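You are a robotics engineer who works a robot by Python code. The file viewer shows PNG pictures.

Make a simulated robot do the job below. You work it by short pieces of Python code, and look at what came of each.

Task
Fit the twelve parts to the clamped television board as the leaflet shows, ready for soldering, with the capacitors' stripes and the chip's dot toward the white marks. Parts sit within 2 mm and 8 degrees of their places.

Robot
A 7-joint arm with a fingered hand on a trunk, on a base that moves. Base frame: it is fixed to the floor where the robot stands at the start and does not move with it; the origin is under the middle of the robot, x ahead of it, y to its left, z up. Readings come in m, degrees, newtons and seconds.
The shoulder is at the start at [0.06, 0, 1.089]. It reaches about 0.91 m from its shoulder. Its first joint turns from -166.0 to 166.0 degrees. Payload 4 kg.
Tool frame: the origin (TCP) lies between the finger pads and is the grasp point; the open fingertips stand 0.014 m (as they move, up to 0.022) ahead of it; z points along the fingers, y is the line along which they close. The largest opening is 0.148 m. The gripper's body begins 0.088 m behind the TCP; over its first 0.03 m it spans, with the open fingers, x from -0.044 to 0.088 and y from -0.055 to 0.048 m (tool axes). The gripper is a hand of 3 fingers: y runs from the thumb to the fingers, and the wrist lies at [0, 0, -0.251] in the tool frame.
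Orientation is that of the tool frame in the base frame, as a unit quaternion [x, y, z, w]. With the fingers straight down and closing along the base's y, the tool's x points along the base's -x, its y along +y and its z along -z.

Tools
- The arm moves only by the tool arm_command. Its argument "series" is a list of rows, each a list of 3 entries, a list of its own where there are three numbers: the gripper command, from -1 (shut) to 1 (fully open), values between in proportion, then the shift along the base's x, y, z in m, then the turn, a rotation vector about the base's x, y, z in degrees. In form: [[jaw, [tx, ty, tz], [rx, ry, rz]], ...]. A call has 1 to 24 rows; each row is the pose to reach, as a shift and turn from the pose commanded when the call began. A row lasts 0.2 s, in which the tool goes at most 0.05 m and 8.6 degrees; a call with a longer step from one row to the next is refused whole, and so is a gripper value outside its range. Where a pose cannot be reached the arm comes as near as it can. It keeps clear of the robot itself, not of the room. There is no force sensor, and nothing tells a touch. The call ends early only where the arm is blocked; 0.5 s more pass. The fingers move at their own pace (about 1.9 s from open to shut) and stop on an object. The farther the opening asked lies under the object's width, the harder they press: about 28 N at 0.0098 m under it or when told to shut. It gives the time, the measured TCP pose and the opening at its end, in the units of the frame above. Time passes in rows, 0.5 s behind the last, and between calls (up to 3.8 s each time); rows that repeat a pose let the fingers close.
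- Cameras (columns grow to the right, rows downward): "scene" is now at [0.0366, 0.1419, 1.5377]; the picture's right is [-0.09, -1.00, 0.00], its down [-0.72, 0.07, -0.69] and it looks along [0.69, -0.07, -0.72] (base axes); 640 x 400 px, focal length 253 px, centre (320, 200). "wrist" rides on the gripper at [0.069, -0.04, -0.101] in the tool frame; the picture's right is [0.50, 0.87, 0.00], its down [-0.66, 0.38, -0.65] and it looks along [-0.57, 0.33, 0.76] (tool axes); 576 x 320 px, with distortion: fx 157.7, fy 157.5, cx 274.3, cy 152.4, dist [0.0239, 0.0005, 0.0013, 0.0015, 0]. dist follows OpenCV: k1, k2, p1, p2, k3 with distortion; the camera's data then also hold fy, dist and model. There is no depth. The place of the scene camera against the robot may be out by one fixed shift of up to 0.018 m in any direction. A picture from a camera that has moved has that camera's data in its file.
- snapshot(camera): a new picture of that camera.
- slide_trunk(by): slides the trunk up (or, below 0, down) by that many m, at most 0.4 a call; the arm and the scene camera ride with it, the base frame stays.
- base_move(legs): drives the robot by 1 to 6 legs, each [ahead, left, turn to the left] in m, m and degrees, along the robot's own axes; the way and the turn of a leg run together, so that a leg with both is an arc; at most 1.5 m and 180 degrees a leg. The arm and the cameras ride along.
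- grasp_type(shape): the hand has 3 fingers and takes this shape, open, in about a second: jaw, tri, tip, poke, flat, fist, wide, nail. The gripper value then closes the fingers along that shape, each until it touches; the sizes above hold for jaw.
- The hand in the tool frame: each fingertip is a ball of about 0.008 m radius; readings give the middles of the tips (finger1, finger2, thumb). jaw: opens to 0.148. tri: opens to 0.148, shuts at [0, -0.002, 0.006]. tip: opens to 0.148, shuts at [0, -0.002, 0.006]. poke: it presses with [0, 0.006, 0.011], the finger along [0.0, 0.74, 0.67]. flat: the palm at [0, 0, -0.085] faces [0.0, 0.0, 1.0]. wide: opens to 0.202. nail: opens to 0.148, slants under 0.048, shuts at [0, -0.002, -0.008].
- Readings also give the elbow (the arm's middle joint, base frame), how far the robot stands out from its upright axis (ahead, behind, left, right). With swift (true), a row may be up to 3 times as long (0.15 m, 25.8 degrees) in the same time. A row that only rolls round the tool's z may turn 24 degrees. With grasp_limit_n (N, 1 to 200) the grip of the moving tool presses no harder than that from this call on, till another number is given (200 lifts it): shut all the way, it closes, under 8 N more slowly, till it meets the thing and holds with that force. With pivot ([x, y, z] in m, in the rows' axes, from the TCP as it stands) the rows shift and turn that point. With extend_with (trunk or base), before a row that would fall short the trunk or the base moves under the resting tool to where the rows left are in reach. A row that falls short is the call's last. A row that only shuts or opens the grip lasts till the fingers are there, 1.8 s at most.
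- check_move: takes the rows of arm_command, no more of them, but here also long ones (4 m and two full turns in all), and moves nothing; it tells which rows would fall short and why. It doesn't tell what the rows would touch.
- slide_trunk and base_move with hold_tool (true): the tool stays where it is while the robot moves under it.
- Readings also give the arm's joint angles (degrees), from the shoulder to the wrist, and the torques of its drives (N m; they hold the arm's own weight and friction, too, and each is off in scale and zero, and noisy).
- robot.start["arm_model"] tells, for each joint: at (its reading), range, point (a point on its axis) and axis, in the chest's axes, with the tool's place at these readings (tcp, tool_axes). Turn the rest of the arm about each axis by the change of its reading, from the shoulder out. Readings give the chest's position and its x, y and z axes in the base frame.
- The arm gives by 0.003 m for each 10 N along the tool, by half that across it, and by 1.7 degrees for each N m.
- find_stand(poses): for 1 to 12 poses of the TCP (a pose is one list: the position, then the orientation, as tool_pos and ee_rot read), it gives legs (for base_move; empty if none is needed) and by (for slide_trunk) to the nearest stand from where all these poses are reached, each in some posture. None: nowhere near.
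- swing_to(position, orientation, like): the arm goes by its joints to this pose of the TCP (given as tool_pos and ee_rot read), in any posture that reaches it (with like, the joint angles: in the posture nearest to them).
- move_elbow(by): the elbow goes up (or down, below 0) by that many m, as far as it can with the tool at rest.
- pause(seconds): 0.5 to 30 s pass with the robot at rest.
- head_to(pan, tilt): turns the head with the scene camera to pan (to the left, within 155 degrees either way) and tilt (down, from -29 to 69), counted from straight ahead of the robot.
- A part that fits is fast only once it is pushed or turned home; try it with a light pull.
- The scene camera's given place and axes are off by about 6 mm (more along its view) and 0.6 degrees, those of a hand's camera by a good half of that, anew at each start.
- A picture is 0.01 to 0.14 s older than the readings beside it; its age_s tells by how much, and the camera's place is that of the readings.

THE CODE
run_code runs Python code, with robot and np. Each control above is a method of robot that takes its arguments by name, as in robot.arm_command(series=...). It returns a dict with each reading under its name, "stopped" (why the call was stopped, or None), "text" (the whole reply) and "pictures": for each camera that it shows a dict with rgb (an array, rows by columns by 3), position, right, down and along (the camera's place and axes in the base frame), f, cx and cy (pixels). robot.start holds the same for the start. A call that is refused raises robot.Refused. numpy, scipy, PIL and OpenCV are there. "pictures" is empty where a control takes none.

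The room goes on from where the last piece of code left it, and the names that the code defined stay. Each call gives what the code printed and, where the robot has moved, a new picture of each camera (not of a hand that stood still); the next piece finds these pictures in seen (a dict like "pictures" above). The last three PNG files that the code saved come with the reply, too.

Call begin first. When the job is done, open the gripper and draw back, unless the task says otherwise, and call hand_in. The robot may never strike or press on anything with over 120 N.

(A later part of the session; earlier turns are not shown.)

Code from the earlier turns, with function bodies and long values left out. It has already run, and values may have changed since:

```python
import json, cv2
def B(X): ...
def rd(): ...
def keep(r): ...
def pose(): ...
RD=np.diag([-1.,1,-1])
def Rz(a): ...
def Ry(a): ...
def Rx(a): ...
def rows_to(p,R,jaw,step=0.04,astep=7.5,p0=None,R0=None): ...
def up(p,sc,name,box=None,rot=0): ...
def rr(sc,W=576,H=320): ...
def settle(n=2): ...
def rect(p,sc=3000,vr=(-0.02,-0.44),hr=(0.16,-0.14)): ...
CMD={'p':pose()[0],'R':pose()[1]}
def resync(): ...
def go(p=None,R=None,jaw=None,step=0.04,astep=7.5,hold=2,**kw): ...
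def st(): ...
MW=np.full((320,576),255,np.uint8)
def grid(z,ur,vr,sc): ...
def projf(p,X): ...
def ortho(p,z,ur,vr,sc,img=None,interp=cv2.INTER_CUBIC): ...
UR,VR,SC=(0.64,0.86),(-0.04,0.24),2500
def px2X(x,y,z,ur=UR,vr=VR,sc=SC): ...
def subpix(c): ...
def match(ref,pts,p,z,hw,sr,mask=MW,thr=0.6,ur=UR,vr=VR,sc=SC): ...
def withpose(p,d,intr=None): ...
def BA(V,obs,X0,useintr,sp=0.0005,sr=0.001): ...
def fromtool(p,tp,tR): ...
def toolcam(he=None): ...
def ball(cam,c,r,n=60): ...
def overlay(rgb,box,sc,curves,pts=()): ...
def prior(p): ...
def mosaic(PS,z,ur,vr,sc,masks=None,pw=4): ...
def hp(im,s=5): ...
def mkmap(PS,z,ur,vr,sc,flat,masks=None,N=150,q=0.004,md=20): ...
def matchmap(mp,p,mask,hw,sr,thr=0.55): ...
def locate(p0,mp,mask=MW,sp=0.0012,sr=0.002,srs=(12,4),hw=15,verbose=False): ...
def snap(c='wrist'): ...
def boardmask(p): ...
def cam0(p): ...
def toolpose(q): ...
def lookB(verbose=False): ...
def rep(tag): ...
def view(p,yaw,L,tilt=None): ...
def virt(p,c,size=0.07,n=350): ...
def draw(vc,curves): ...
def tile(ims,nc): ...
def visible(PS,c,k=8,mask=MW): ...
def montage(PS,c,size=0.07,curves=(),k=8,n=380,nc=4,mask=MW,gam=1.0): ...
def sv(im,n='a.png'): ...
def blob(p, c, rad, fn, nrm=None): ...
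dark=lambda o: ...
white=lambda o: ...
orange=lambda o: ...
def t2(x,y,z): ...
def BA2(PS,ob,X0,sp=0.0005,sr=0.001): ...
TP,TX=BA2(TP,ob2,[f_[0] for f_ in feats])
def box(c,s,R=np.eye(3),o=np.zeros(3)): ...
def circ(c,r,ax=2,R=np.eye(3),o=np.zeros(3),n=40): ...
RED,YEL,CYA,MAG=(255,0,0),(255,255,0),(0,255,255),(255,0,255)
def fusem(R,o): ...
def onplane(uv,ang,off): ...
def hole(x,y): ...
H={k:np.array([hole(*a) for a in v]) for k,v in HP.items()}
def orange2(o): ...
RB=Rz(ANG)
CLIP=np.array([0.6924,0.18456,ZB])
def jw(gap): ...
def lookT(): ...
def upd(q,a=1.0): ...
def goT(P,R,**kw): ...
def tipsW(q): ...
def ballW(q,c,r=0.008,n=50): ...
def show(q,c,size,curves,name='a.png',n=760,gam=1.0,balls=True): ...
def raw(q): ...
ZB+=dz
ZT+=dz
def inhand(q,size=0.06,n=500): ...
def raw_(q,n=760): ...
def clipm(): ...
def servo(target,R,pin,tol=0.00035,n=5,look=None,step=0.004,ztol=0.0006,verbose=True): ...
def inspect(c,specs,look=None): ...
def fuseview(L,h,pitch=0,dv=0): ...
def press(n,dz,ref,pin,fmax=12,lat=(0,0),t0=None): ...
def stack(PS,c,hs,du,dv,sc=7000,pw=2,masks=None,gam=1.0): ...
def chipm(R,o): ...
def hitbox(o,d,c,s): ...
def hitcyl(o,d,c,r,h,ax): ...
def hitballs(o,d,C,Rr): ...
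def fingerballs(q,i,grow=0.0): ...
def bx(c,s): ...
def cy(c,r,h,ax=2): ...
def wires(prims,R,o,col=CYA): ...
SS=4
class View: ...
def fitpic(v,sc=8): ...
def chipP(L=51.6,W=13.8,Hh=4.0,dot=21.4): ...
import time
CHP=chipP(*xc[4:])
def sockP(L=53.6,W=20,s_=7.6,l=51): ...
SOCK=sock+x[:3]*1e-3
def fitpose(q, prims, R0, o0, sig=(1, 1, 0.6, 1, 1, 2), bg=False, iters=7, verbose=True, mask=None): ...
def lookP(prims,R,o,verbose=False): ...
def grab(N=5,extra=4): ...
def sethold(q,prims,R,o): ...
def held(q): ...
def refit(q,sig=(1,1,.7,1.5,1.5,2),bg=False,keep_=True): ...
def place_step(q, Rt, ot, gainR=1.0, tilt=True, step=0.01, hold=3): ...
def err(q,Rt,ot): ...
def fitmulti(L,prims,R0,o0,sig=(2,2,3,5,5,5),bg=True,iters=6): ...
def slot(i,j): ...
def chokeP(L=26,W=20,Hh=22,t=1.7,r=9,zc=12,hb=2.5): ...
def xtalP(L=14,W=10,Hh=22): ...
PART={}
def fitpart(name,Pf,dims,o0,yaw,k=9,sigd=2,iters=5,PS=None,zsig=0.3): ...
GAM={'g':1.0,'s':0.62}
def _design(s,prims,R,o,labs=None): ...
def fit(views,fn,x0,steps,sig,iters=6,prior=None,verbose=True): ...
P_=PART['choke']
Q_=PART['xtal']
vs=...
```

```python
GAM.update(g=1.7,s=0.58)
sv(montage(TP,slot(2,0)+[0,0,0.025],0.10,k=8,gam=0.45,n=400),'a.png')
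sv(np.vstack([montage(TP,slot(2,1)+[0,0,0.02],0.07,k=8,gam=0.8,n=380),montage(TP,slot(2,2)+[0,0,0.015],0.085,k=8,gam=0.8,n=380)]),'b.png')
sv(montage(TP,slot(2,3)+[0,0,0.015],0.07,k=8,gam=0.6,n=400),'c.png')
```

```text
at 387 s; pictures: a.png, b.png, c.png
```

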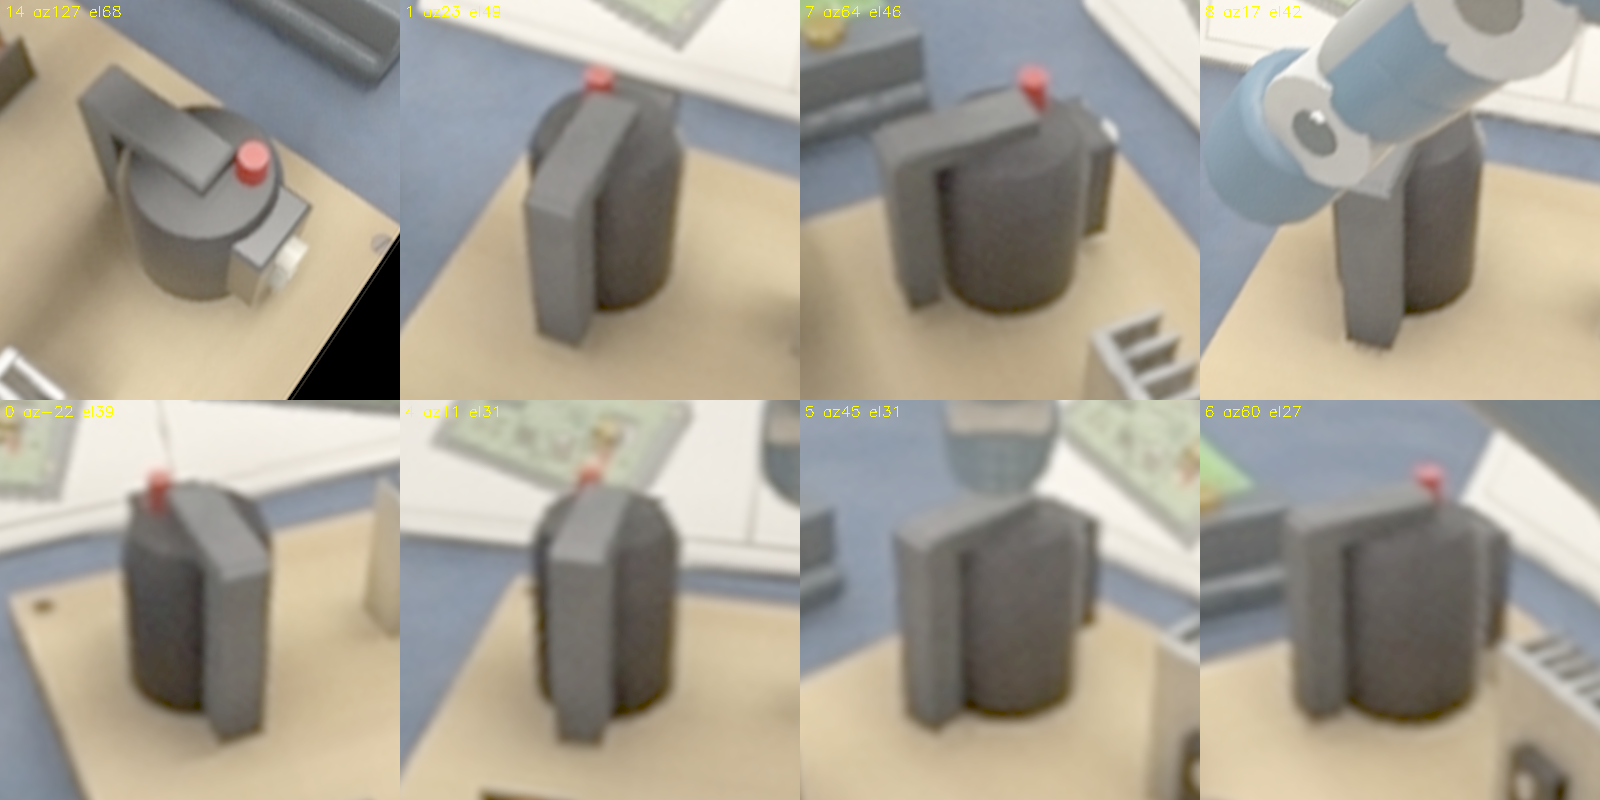

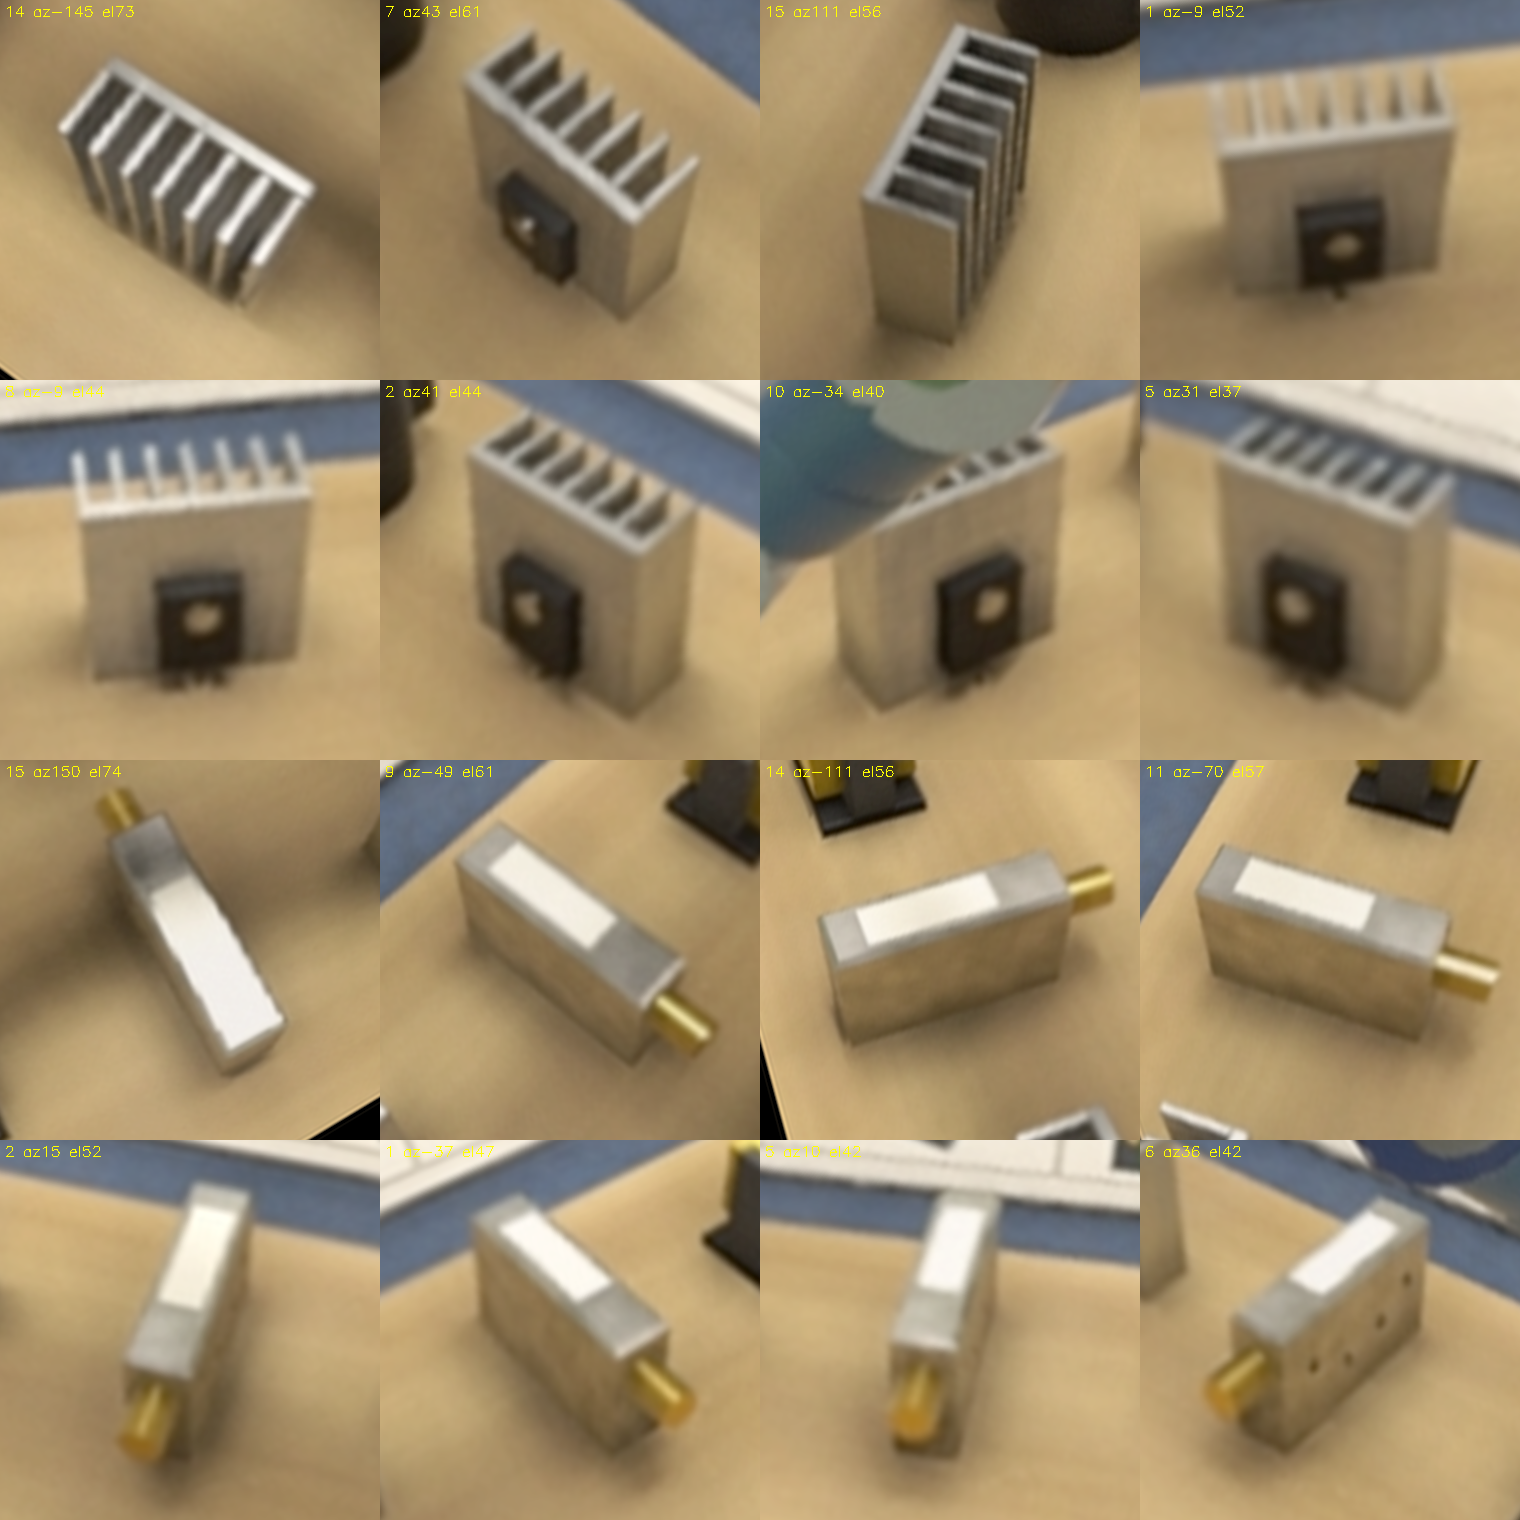

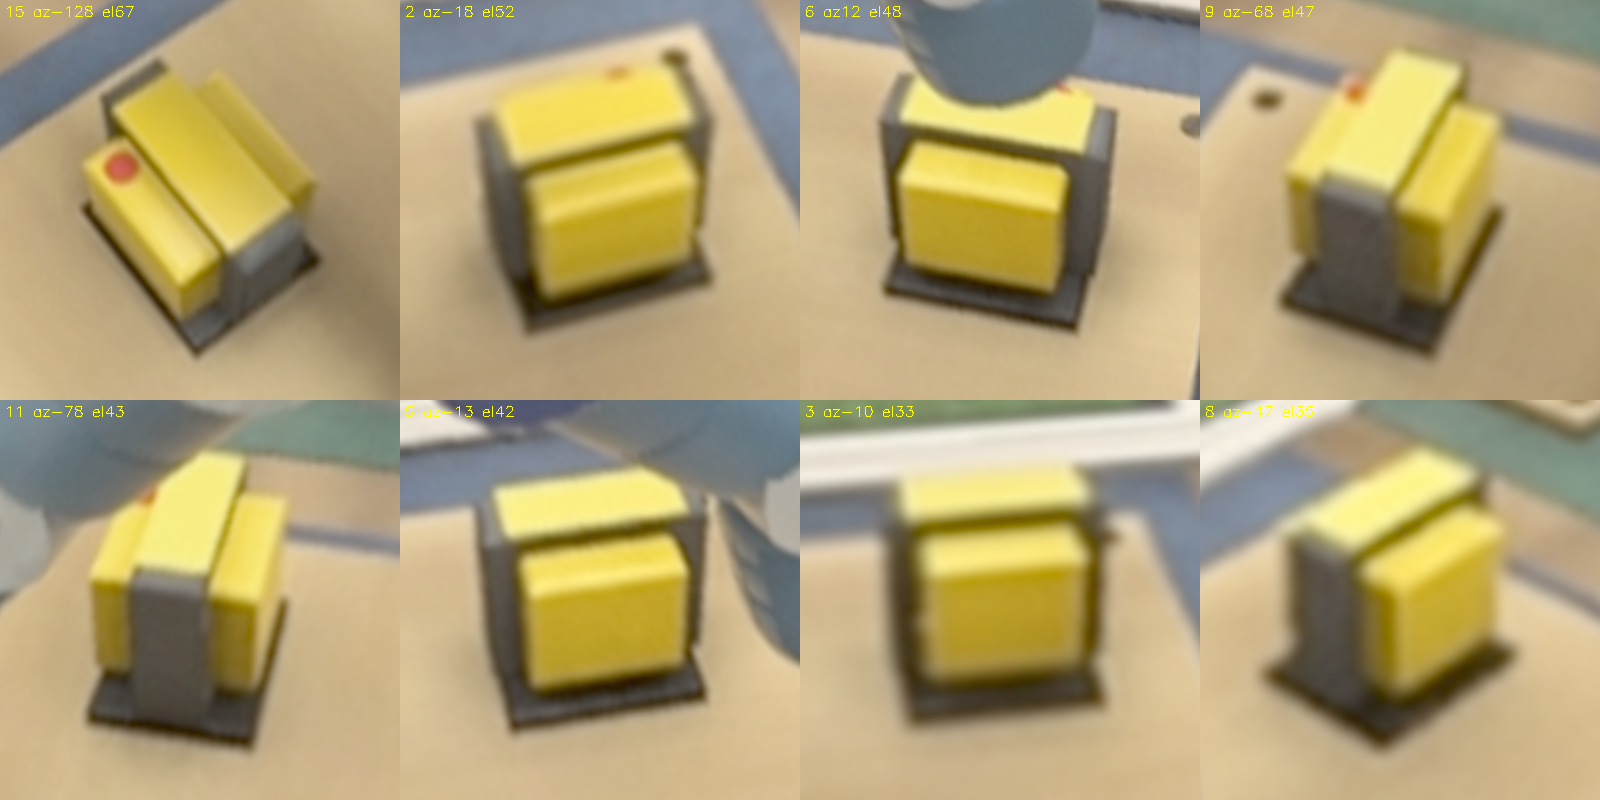

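```python
def sinkP(L=40,Hh=40,t=3,D=16,tf=1.4,tw=15.5,tt=5,z0=4,z1=24):
    return [bx([t/2,0,Hh/2],[t,L,Hh])]+[bx([(t+D)/2,y,Hh/2],[D-t,tf,Hh]) for y in np.linspace(-(L-tf)/2,(L-tf)/2,7)]+[bx([-tt/2,0,(z0+z1)/2],[tt,tw,z1-z0])]
def tunerP(L=52,W=14,Hh=32,r=4.5,cl=12,zc=22,ll=30,lw=10,ly=-5):
    return [bx([0,0,Hh/2],[W,L,Hh]),cy([0,L/2+cl/2,zc],r,cl,1),bx([0,ly,Hh],[lw,ll,0.1])]
def flyP(r=18,Hh=46,cw=12,y1=32,ct=9,Hc=52,y0=-4,bw=22,y2=-24,bz0=14,bz1=42,rx=8,ry=-9,rz=55):
    return [cy([0,0,Hh/2],r,Hh),bx([0,y1-ct/2,Hc/2],[cw,ct,Hc]),bx([0,(y0+y1-ct)/2,(Hc+Hh)/2],[cw,y1-ct-y0,Hc-Hh]),bx([0,(y2-10)/2,(bz0+bz1)/2],[bw,-10-y2,bz1-bz0]),cy([rx,ry,(rz+Hh)/2],3.2,rz-Hh)]
def trafoP(bl=35,bw=28,bh=3,cl=38,cw=13,Hh=34,kl=26,kw=28,k0=7,k1=29,tl=31):
    return [bx([0,0,bh/2],[bw,bl,bh]),bx([0,0,(Hh+bh)/2],[cw,cl,Hh-bh]),bx([0,0,(k0+k1)/2],[kw,kl,k1-k0]),bx([0,0,Hh],[cw,tl,0.3]),cy([-10.3,9,k1],2.5,0.1)]
GU=dict(sink=(sinkP(),np.array([0.8345,-0.2025,ZT]),0),tuner=(tunerP(),np.array([0.8435,-0.2765,ZT]),90),fly=(flyP(),np.array([0.8425,-0.128,ZT]),90),trafo=(trafoP(),np.array([0.8378,-0.350,ZT]),180))
ims=[montage(TP,o+[0,0,0.02],0.1 if k in('fly','tuner') else 0.075,wires(pr,RB@Rz(y),o),k=4,gam=0.55,n=380) for k,(pr,o,y) in GU.items()]
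sv(np.vstack(ims),'a.png')
sv(np.vstack([montage(TP,slot(*ij)+[0,0,0.015],0.055,k=4,gam=0.8,n=380) for ij in((1,2),(0,0),(1,3),(1,1))]),'b.png')
```

```text
at 387 s; pictures: a.png, b.png
```

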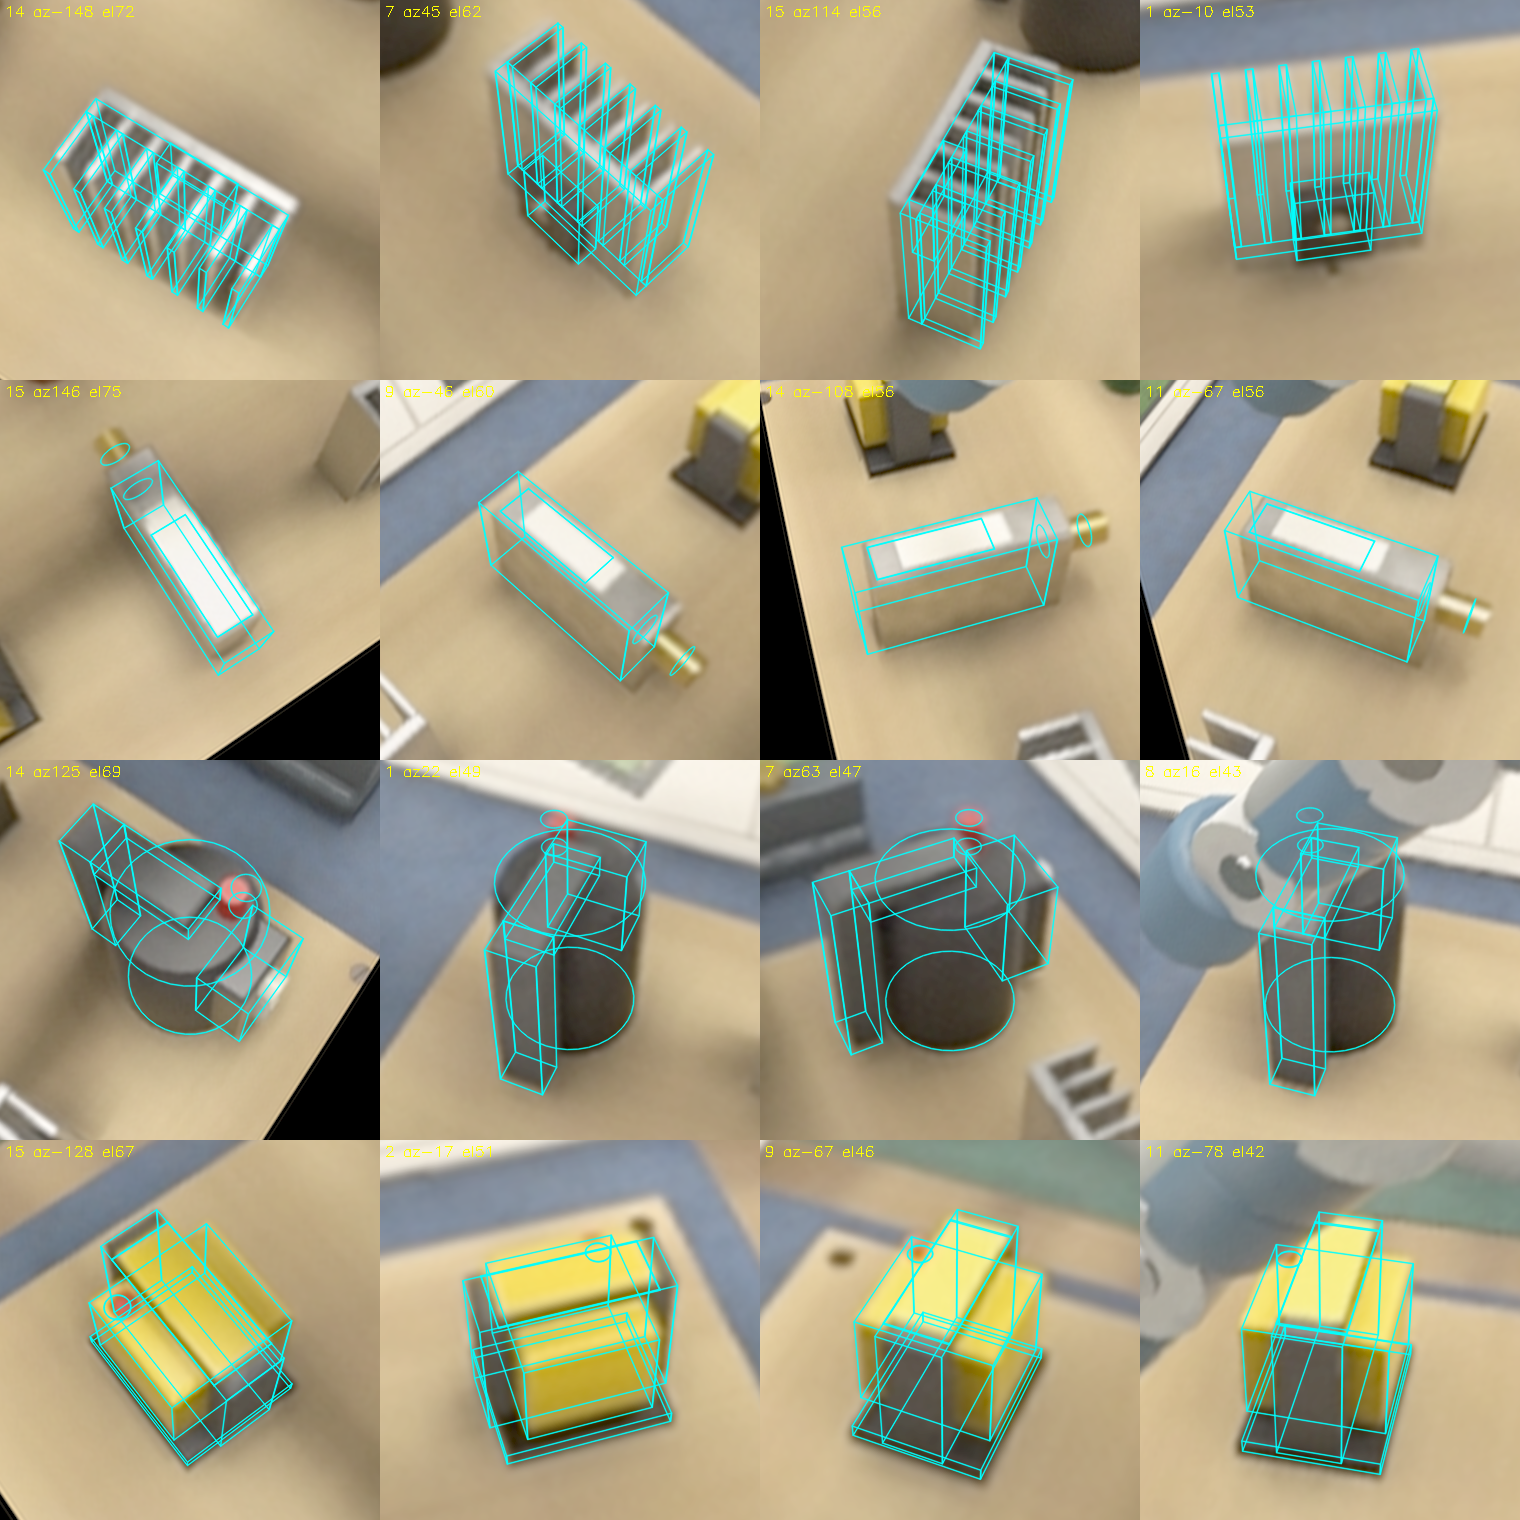

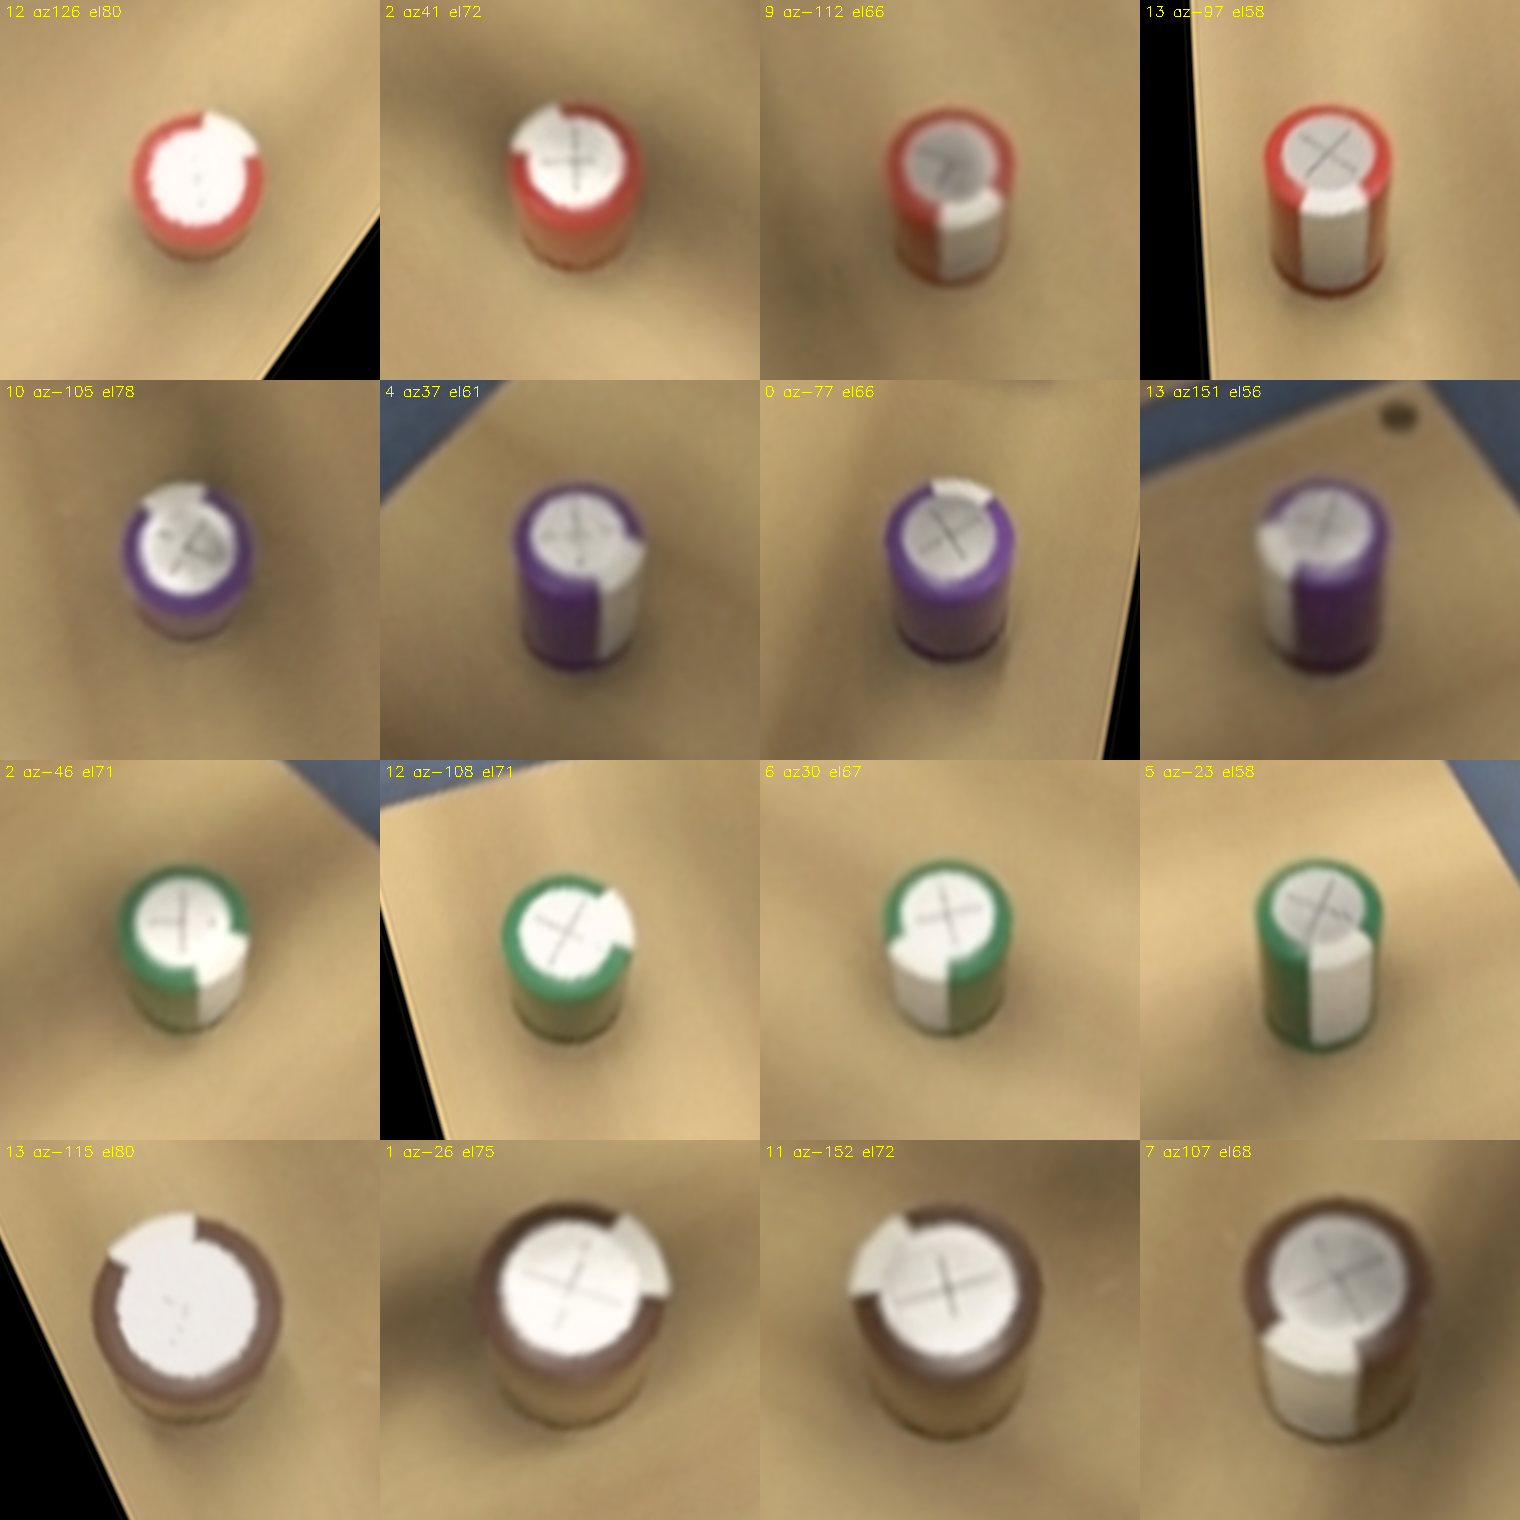

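```python
def _labels(s,prims,R,o):
    oo=(s.q['position']-o)@R;d=s.d@R;t=np.full(len(d),np.inf);lab=np.full(len(d),-1)
    for k,pr in enumerate(prims):
        if pr[0]=='s':
            X=oo+d*np.where(np.isfinite(t),t,9)[:,None]
            m=(lab>=0)&(abs(np.arctan2(X[:,0],X[:,1]))<np.radians(pr[1]))&(np.hypot(X[:,0],X[:,1])>pr[2])&(X[:,2]>pr[3])
            lab[m]=k*5+(lab[m]%5>0);continue
        tk,f=hitbox(oo,d,*pr[1:]) if pr[0]=='b' else hitcyl(oo,d,*pr[1:])
        m=tk<t;t[m]=tk[m];lab[m]=k*5+f[m]
    lab[(lab<0)&np.isfinite(s.tf)]=-2
    return lab,t
View.labels=_labels
_wires=wires
def wires(prims,R,o,col=CYA):
    L=_wires([p for p in prims if p[0]!='s'],R,o,col)
    for pr in prims:
        if pr[0]=='s':
            r_,h=prims[0][2],prims[0][3]
            for s_ in(-1,1):
                e=np.array([s_*np.sin(np.radians(pr[1])),np.cos(np.radians(pr[1])),0]);L.append((np.array([e*pr[2]+[0,0,h],e*r_+[0,0,h],e*r_])@R.T+o,MAG))
    return L
def capP(r=8,Hh=25,ri=6,ha=30): return [cy([0,0,Hh/2],r,Hh),cy([0,0,Hh],ri,0.1),('s',ha,ri*1e-3,0.0012)]
t0=time.time();ims=[]
for nm,ij,yw,dm in(('red',(1,2),0,[8.2,25,6.1,30]),('purple',(0,0),180,[8.2,25,6.1,30]),('green',(1,3),90,[8.2,25,6.1,30]),('big',(1,1),180,[11.5,32,8.6,28])):
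    vs=fitpart(nm,capP,dm,slot(*ij),yw,k=7,iters=4);ims+=[cv2.resize(fitpic(v),(500,250)) for v in vs[:3]]
sv(tile(ims,3),'a.png');print(time.time()-t0)
```

```text
fit [ 0.47  0.42 -0.01  0.29  8.87 25.39  6.38 31.35] sd [0.02 0.03 0.12 0.32 0.04 0.13 0.02 0.24] rms 8.65 it 3
fit [ 0.52  0.45 -0.41  0.79  8.89 25.77  6.41 31.71] sd [0.02 0.03 0.11 0.32 0.04 0.12 0.02 0.24] rms 8.32 it 2
red [ 0.7543 -0.2748  0.7756] yaw 0.7881359202778329
fit [ 0.14 -0.63 -0.09  0.18  8.9  25.73  6.37 30.68] sd [0.03 0.03 0.11 0.46 0.05 0.13 0.03 0.33] rms 8.45 it 3
fit [ 0.13 -0.65 -0.36  0.1   8.91 26.    6.39 30.72] sd [0.03 0.03 0.11 0.43 0.04 0.12 0.03 0.32] rms 8.13 it 2
purple [ 0.6719 -0.1258  0.7756] yaw 180.09805658094373
fit [ 0.69  0.82 -0.11 -0.46  8.72 25.52  6.4  30.67] sd [0.03 0.02 0.11 0.33 0.04 0.12 0.02 0.27] rms 8.97 it 3
fit [ 0.73  0.87 -0.26 -0.33  8.83 25.63  6.4  30.92] sd [0.02 0.02 0.11 0.3  0.04 0.13 0.02 0.26] rms 8.57 it 2
green [ 0.7535 -0.3488  0.7757] yaw 89.66751873279203
fit [ 0.46 -0.26  0.5   1.16 12.   32.79  8.9  29.88] sd [0.01 0.02 0.06 0.18 0.03 0.06 0.01 0.16] rms 9.48 it 3
fit [ 0.57 -0.24  0.62  1.35 12.24 32.87  8.93 30.44] sd [0.01 0.02 0.08 0.17 0.03 0.08 0.01 0.14] rms 8.9 it 2
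big [ 0.7554 -0.201   0.7766] yaw 181.35225828395474
56.95094323158264
at 387 s; pictures: a.png
```

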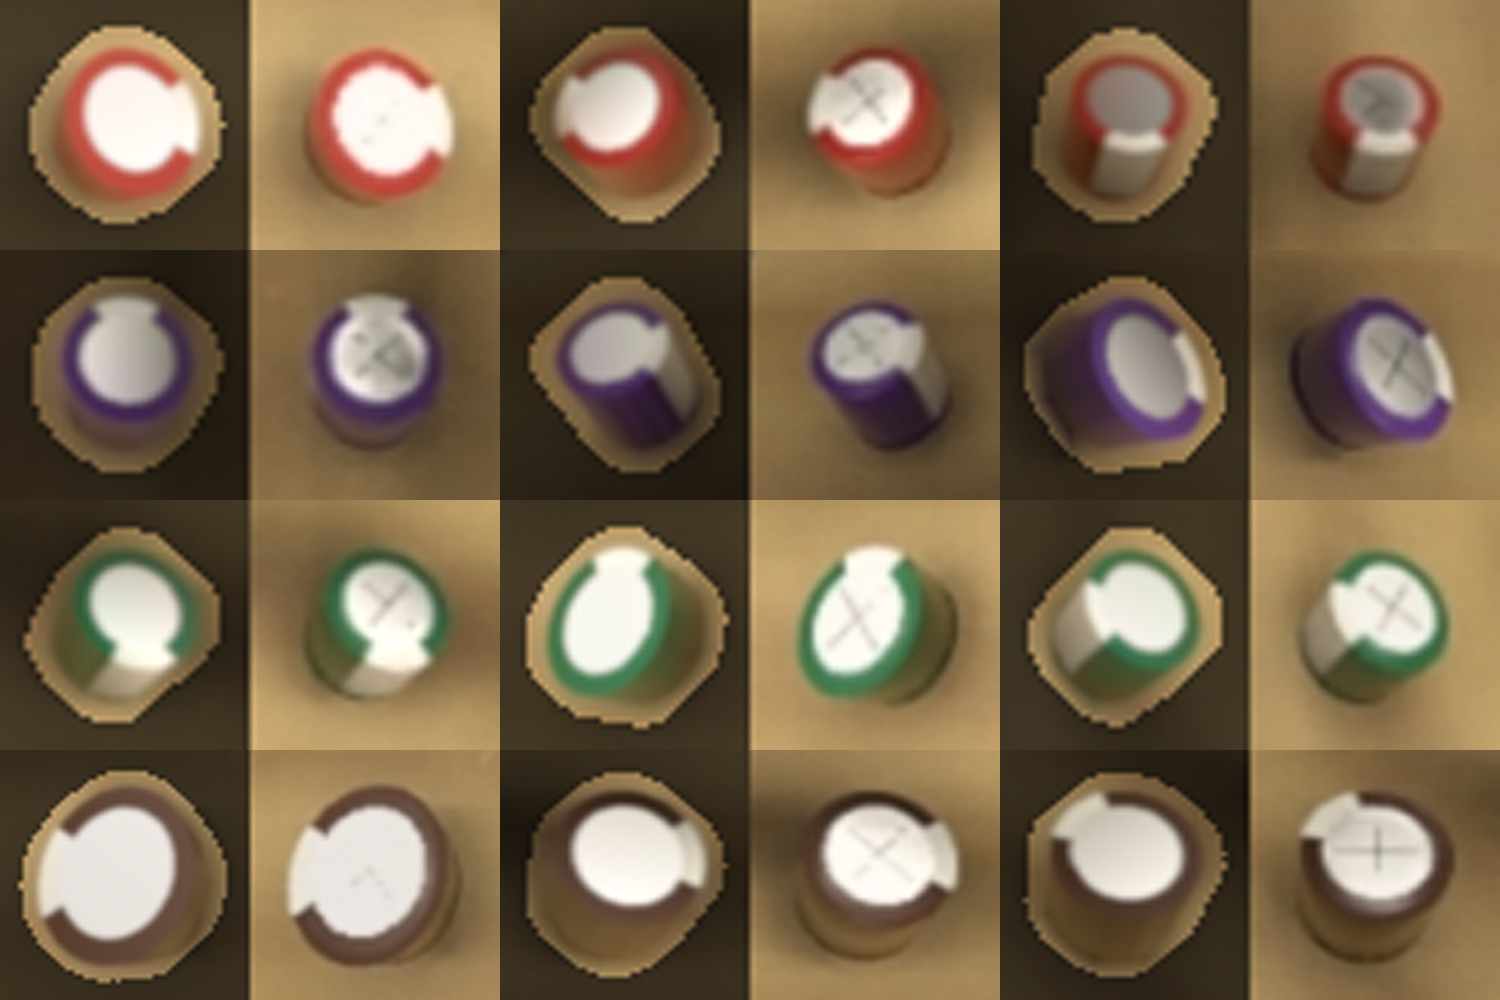

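```python
t0=time.time();ims=[]
for nm,Pf,dm,o0,yw in(('sink',sinkP,[40,40,3,16,1.4,15.5,5,4,24],[0.8322,-0.2023,ZT],0),('tuner',tunerP,[52,14,32,4.5,12,22,30,10,-5],[0.8385,-0.2765,ZT],90),('trafo',trafoP,[35,28,3,38,13,35,26,28,7,30,31],[0.8378,-0.3505,ZT],180),('fly',flyP,[18,46,12,32,9,52,-4,22,-23,14,42,8,-8,55],[0.8415,-0.128,ZT],90)):
    vs=fitpart(nm,Pf,dm,np.array(o0),yw,k=5,iters=4);ims+=[cv2.resize(fitpic(v),(560,330)) for v in vs[:3]];print(time.time()-t0)
sv(tile(ims,3),'b.png')
```

```text
fit [ 0.11  0.29 -0.08  0.13 39.34 42.04  2.61 15.47  1.52 16.44  5.    5.49 26.56] sd [0.04 0.01 0.09 0.06 0.04 0.09 0.06 0.05 0.03 0.22 0.24 0.51 0.26] rms 8.58 it 3
fit [ 0.09  0.29 -0.1   0.14 39.29 42.08  2.52 15.5   1.49 16.47  4.94  5.92 26.88] sd [0.04 0.01 0.09 0.06 0.04 0.09 0.05 0.05 0.03 0.22 0.22 0.46 0.27] rms 8.55 it 2
sink [ 0.8323 -0.202   0.7759] yaw 0.13700892503005943
112.4846568107605
fit [ 0.19  0.14  0.15 -0.09 50.73 12.39 32.58  4.63 12.51 22.04 28.94  9.75 -4.66] sd [0.04 0.02 0.03 0.07 0.09 0.06 0.04 0.09 0.14 0.12 0.08 0.04 0.06] rms 8.99 it 3
fit [ 0.11  0.23  0.2  -0.03 50.51 12.06 32.86  4.62 12.54 22.11 28.62  9.59 -4.64] sd [0.04 0.02 0.03 0.06 0.09 0.06 0.04 0.09 0.14 0.11 0.08 0.04 0.06] rms 8.78 it 2
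tuner [ 0.8386 -0.2763  0.7762] yaw 89.97209563269665
162.53959703445435
fit [ 0.03  0.34 -0.21  0.33 36.32 29.89  1.76 37.61 11.99 35.55 25.88 27.28  9.34 30.04 30.22] sd [0.02 0.02 0.04 0.07 0.11 0.12 0.16 0.08 0.04 0.05 0.06 0.06 0.11 0.06 0.07] rms 9.46 it 3
fit [ 0.06  0.35 -0.41  0.33 36.31 30.17  1.84 37.66 11.46 35.8  25.88 27.24  9.48 30.16 30.14] sd [0.02 0.02 0.04 0.07 0.12 0.1  0.14 0.08 0.05 0.06 0.06 0.06 0.12 0.07 0.08] rms 9.04 it 2
trafo [ 0.8379 -0.3501  0.7756] yaw 180.32738618441118
241.66974687576294
fit [  0.15  -0.33  -0.15  -0.63  17.97  46.32  11.41  30.36   9.56  54.12  -3.93  19.64 -22.99  12.83  44.47   6.22  -8.42  56.26] sd [0.08 0.05 0.14 0.14 0.06 0.21 0.09 0.12 0.3  0.18 0.13 0.21 0.12 0.49 0.26 0.12 0.11 0.22] rms 7.94 it 3
fit [  0.04  -0.34  -0.16  -0.77  18.04  46.07  11.28  30.13   9.84  54.23  -4.11  18.82 -22.86  12.84  45.76   6.02  -8.5   56.41] sd [0.08 0.05 0.14 0.14 0.06 0.21 0.1  0.13 0.29 0.18 0.14 0.19 0.11 0.69 0.23 0.11 0.11 0.21] rms 7.86 it 2
fly [ 0.8415 -0.1283  0.7758] yaw 89.22903783016201
349.80174922943115
at 387 s; pictures: b.png
```

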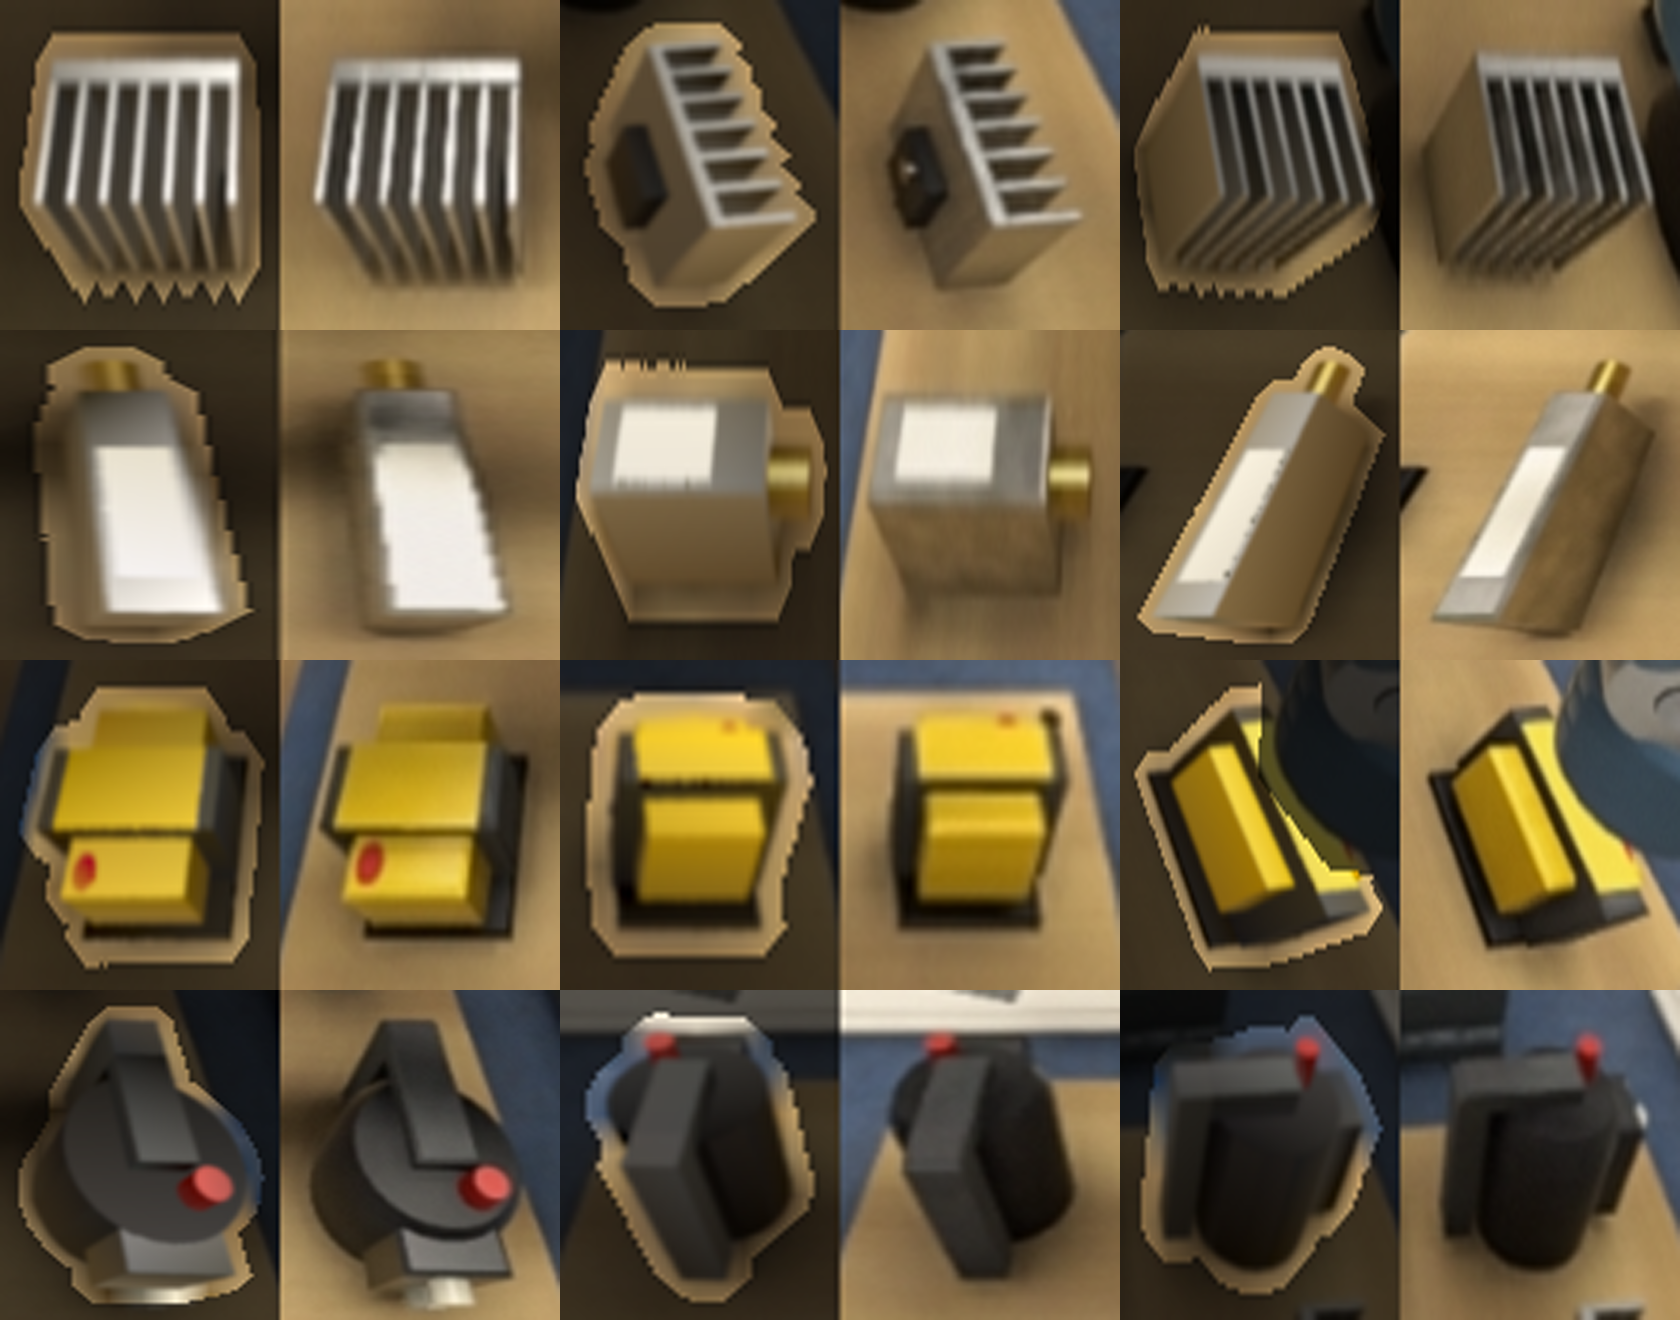

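```python
for k in PART: PART[k]['o'][2]=PART[k]['o'][2];PART[k]['tray']=(PART[k]['R'].copy(),PART[k]['o'].copy())
PART['chip']=dict(prims=CHP,R=RB,o=SOCK+[0,0,0.004]);PART['fuse']=dict(prims=[bx([0,0,5.6],[10,35,11.2])],R=RB,o=CLIP)
cans=[(709,157),(139,277),(488,397),(997,431),(965,488),(661,682),(800,692),(929,741),(653,873),(659,932)]
PART['cans']=dict(prims=[cy((px2X(x,y,ZB,UR,VR,5000)+[0,0,0.004])*1e3,2.8,8) for x,y in cans],R=np.eye(3),o=np.zeros(3))
def sdf(C,pr):
    if pr[0]=='b':
        d=abs(C-pr[1])-pr[2]/2
    elif pr[0]=='c':
        X=C-pr[1];ax=pr[4];d=np.c_[np.hypot(X[:,(ax+1)%3],X[:,(ax+2)%3])-pr[2],abs(X[:,ax])-pr[3]/2]
    else: return np.full(len(C),9.)
    return np.linalg.norm(np.maximum(d,0),axis=1)+np.minimum(d.max(1),0)
def radial(gap):
    r_=gap/2+0.008;return [[r_*.866,r_*.5,.006],[-r_*.866,r_*.5,.006],[0,-r_,.006]]
def clear(P,R,tips,skip=(),lim=0.008):
    q=dict(P=P,R=R,tips=tips);out={}
    for i in range(3):
        C,Rr=fingerballs(q,i)
        for k,pt in PART.items():
            if k in skip: continue
            d=min((sdf((C-pt['o'])@pt['R'],pr)-Rr).min() for pr in pt['prims'])
            if d<lim: out[k,i]=round(d*1e3,1)
    return out
def graspframe(name,yaw_rel,pin):
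    # tool pose that has the part's origin at pin (tool frame), the tool turned yaw_rel against the part
    pt=PART[name];R=pt['R']@Rz(yaw_rel)@RD;return R,np.array(pin)*1e-3
RG,PG=graspframe('choke',-180,[0,-15.5,6+16.5])
pt=PART['choke']
for g_ in(0.066,0.04,0.02,0.004): print(g_,clear(pt['o']-RG@PG,RG,radial(g_),['choke']),'| board',clear(H['choke'].mean(0)-RB@RD@PG,RB@RD,radial(g_),['choke']))
keep(robot.grasp_type(shape='jaw'))
go(CMD['p']+[0,0,0.06],jaw=jw(0.068),hold=0)
goT(pt['o']+[0,0,0.085]-RG@PG,RG,hold=3);q=lookT();upd(q,0.6)
lk=lookP(pt['prims'],pt['R'],pt['o'])
goT(pt['o']+[0,0,0.015]-RG@PG,RG,hold=3,step=0.02);q=lk();upd(q,0.7);print(q['fit'])
q=servo(pt['o'],RG,PG,tol=0.0006,ztol=0.0006,n=3,look=lk);print(q['fit'])
sv(fitpic(q['v']),'b.png');show(q,pt['o']+[0,0,.01],0.1,wires(pt['prims'],pt['R'],pt['o']),gam=0.7);
```

```text
0.066 {} | board {('cans', 2): np.float64(4.5)}
0.04 {} | board {('cans', 2): np.float64(4.0)}
0.02 {} | board {('fuse', 0): np.float64(7.3)}
0.004 {} | board {}
[ 0.6466  0.3729 -0.0241]
  err mm [ 0.26 -1.47 -0.74] deg [0.15 0.15 0.34] n None tq -18.76 -4.55
  err mm [-1.22 -0.19 -0.39] deg [-0.21 -0.05 -0.09] n None tq -18.34 -4.72
  err mm [ 0.8  -0.56 -0.52] deg [-0.21 -0.06 -0.05] n None tq -18.76 -4.52
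[ 0.6141  1.2247 -0.0969]
at 396 s; pictures: scene, wrist, b.png, a.png
```

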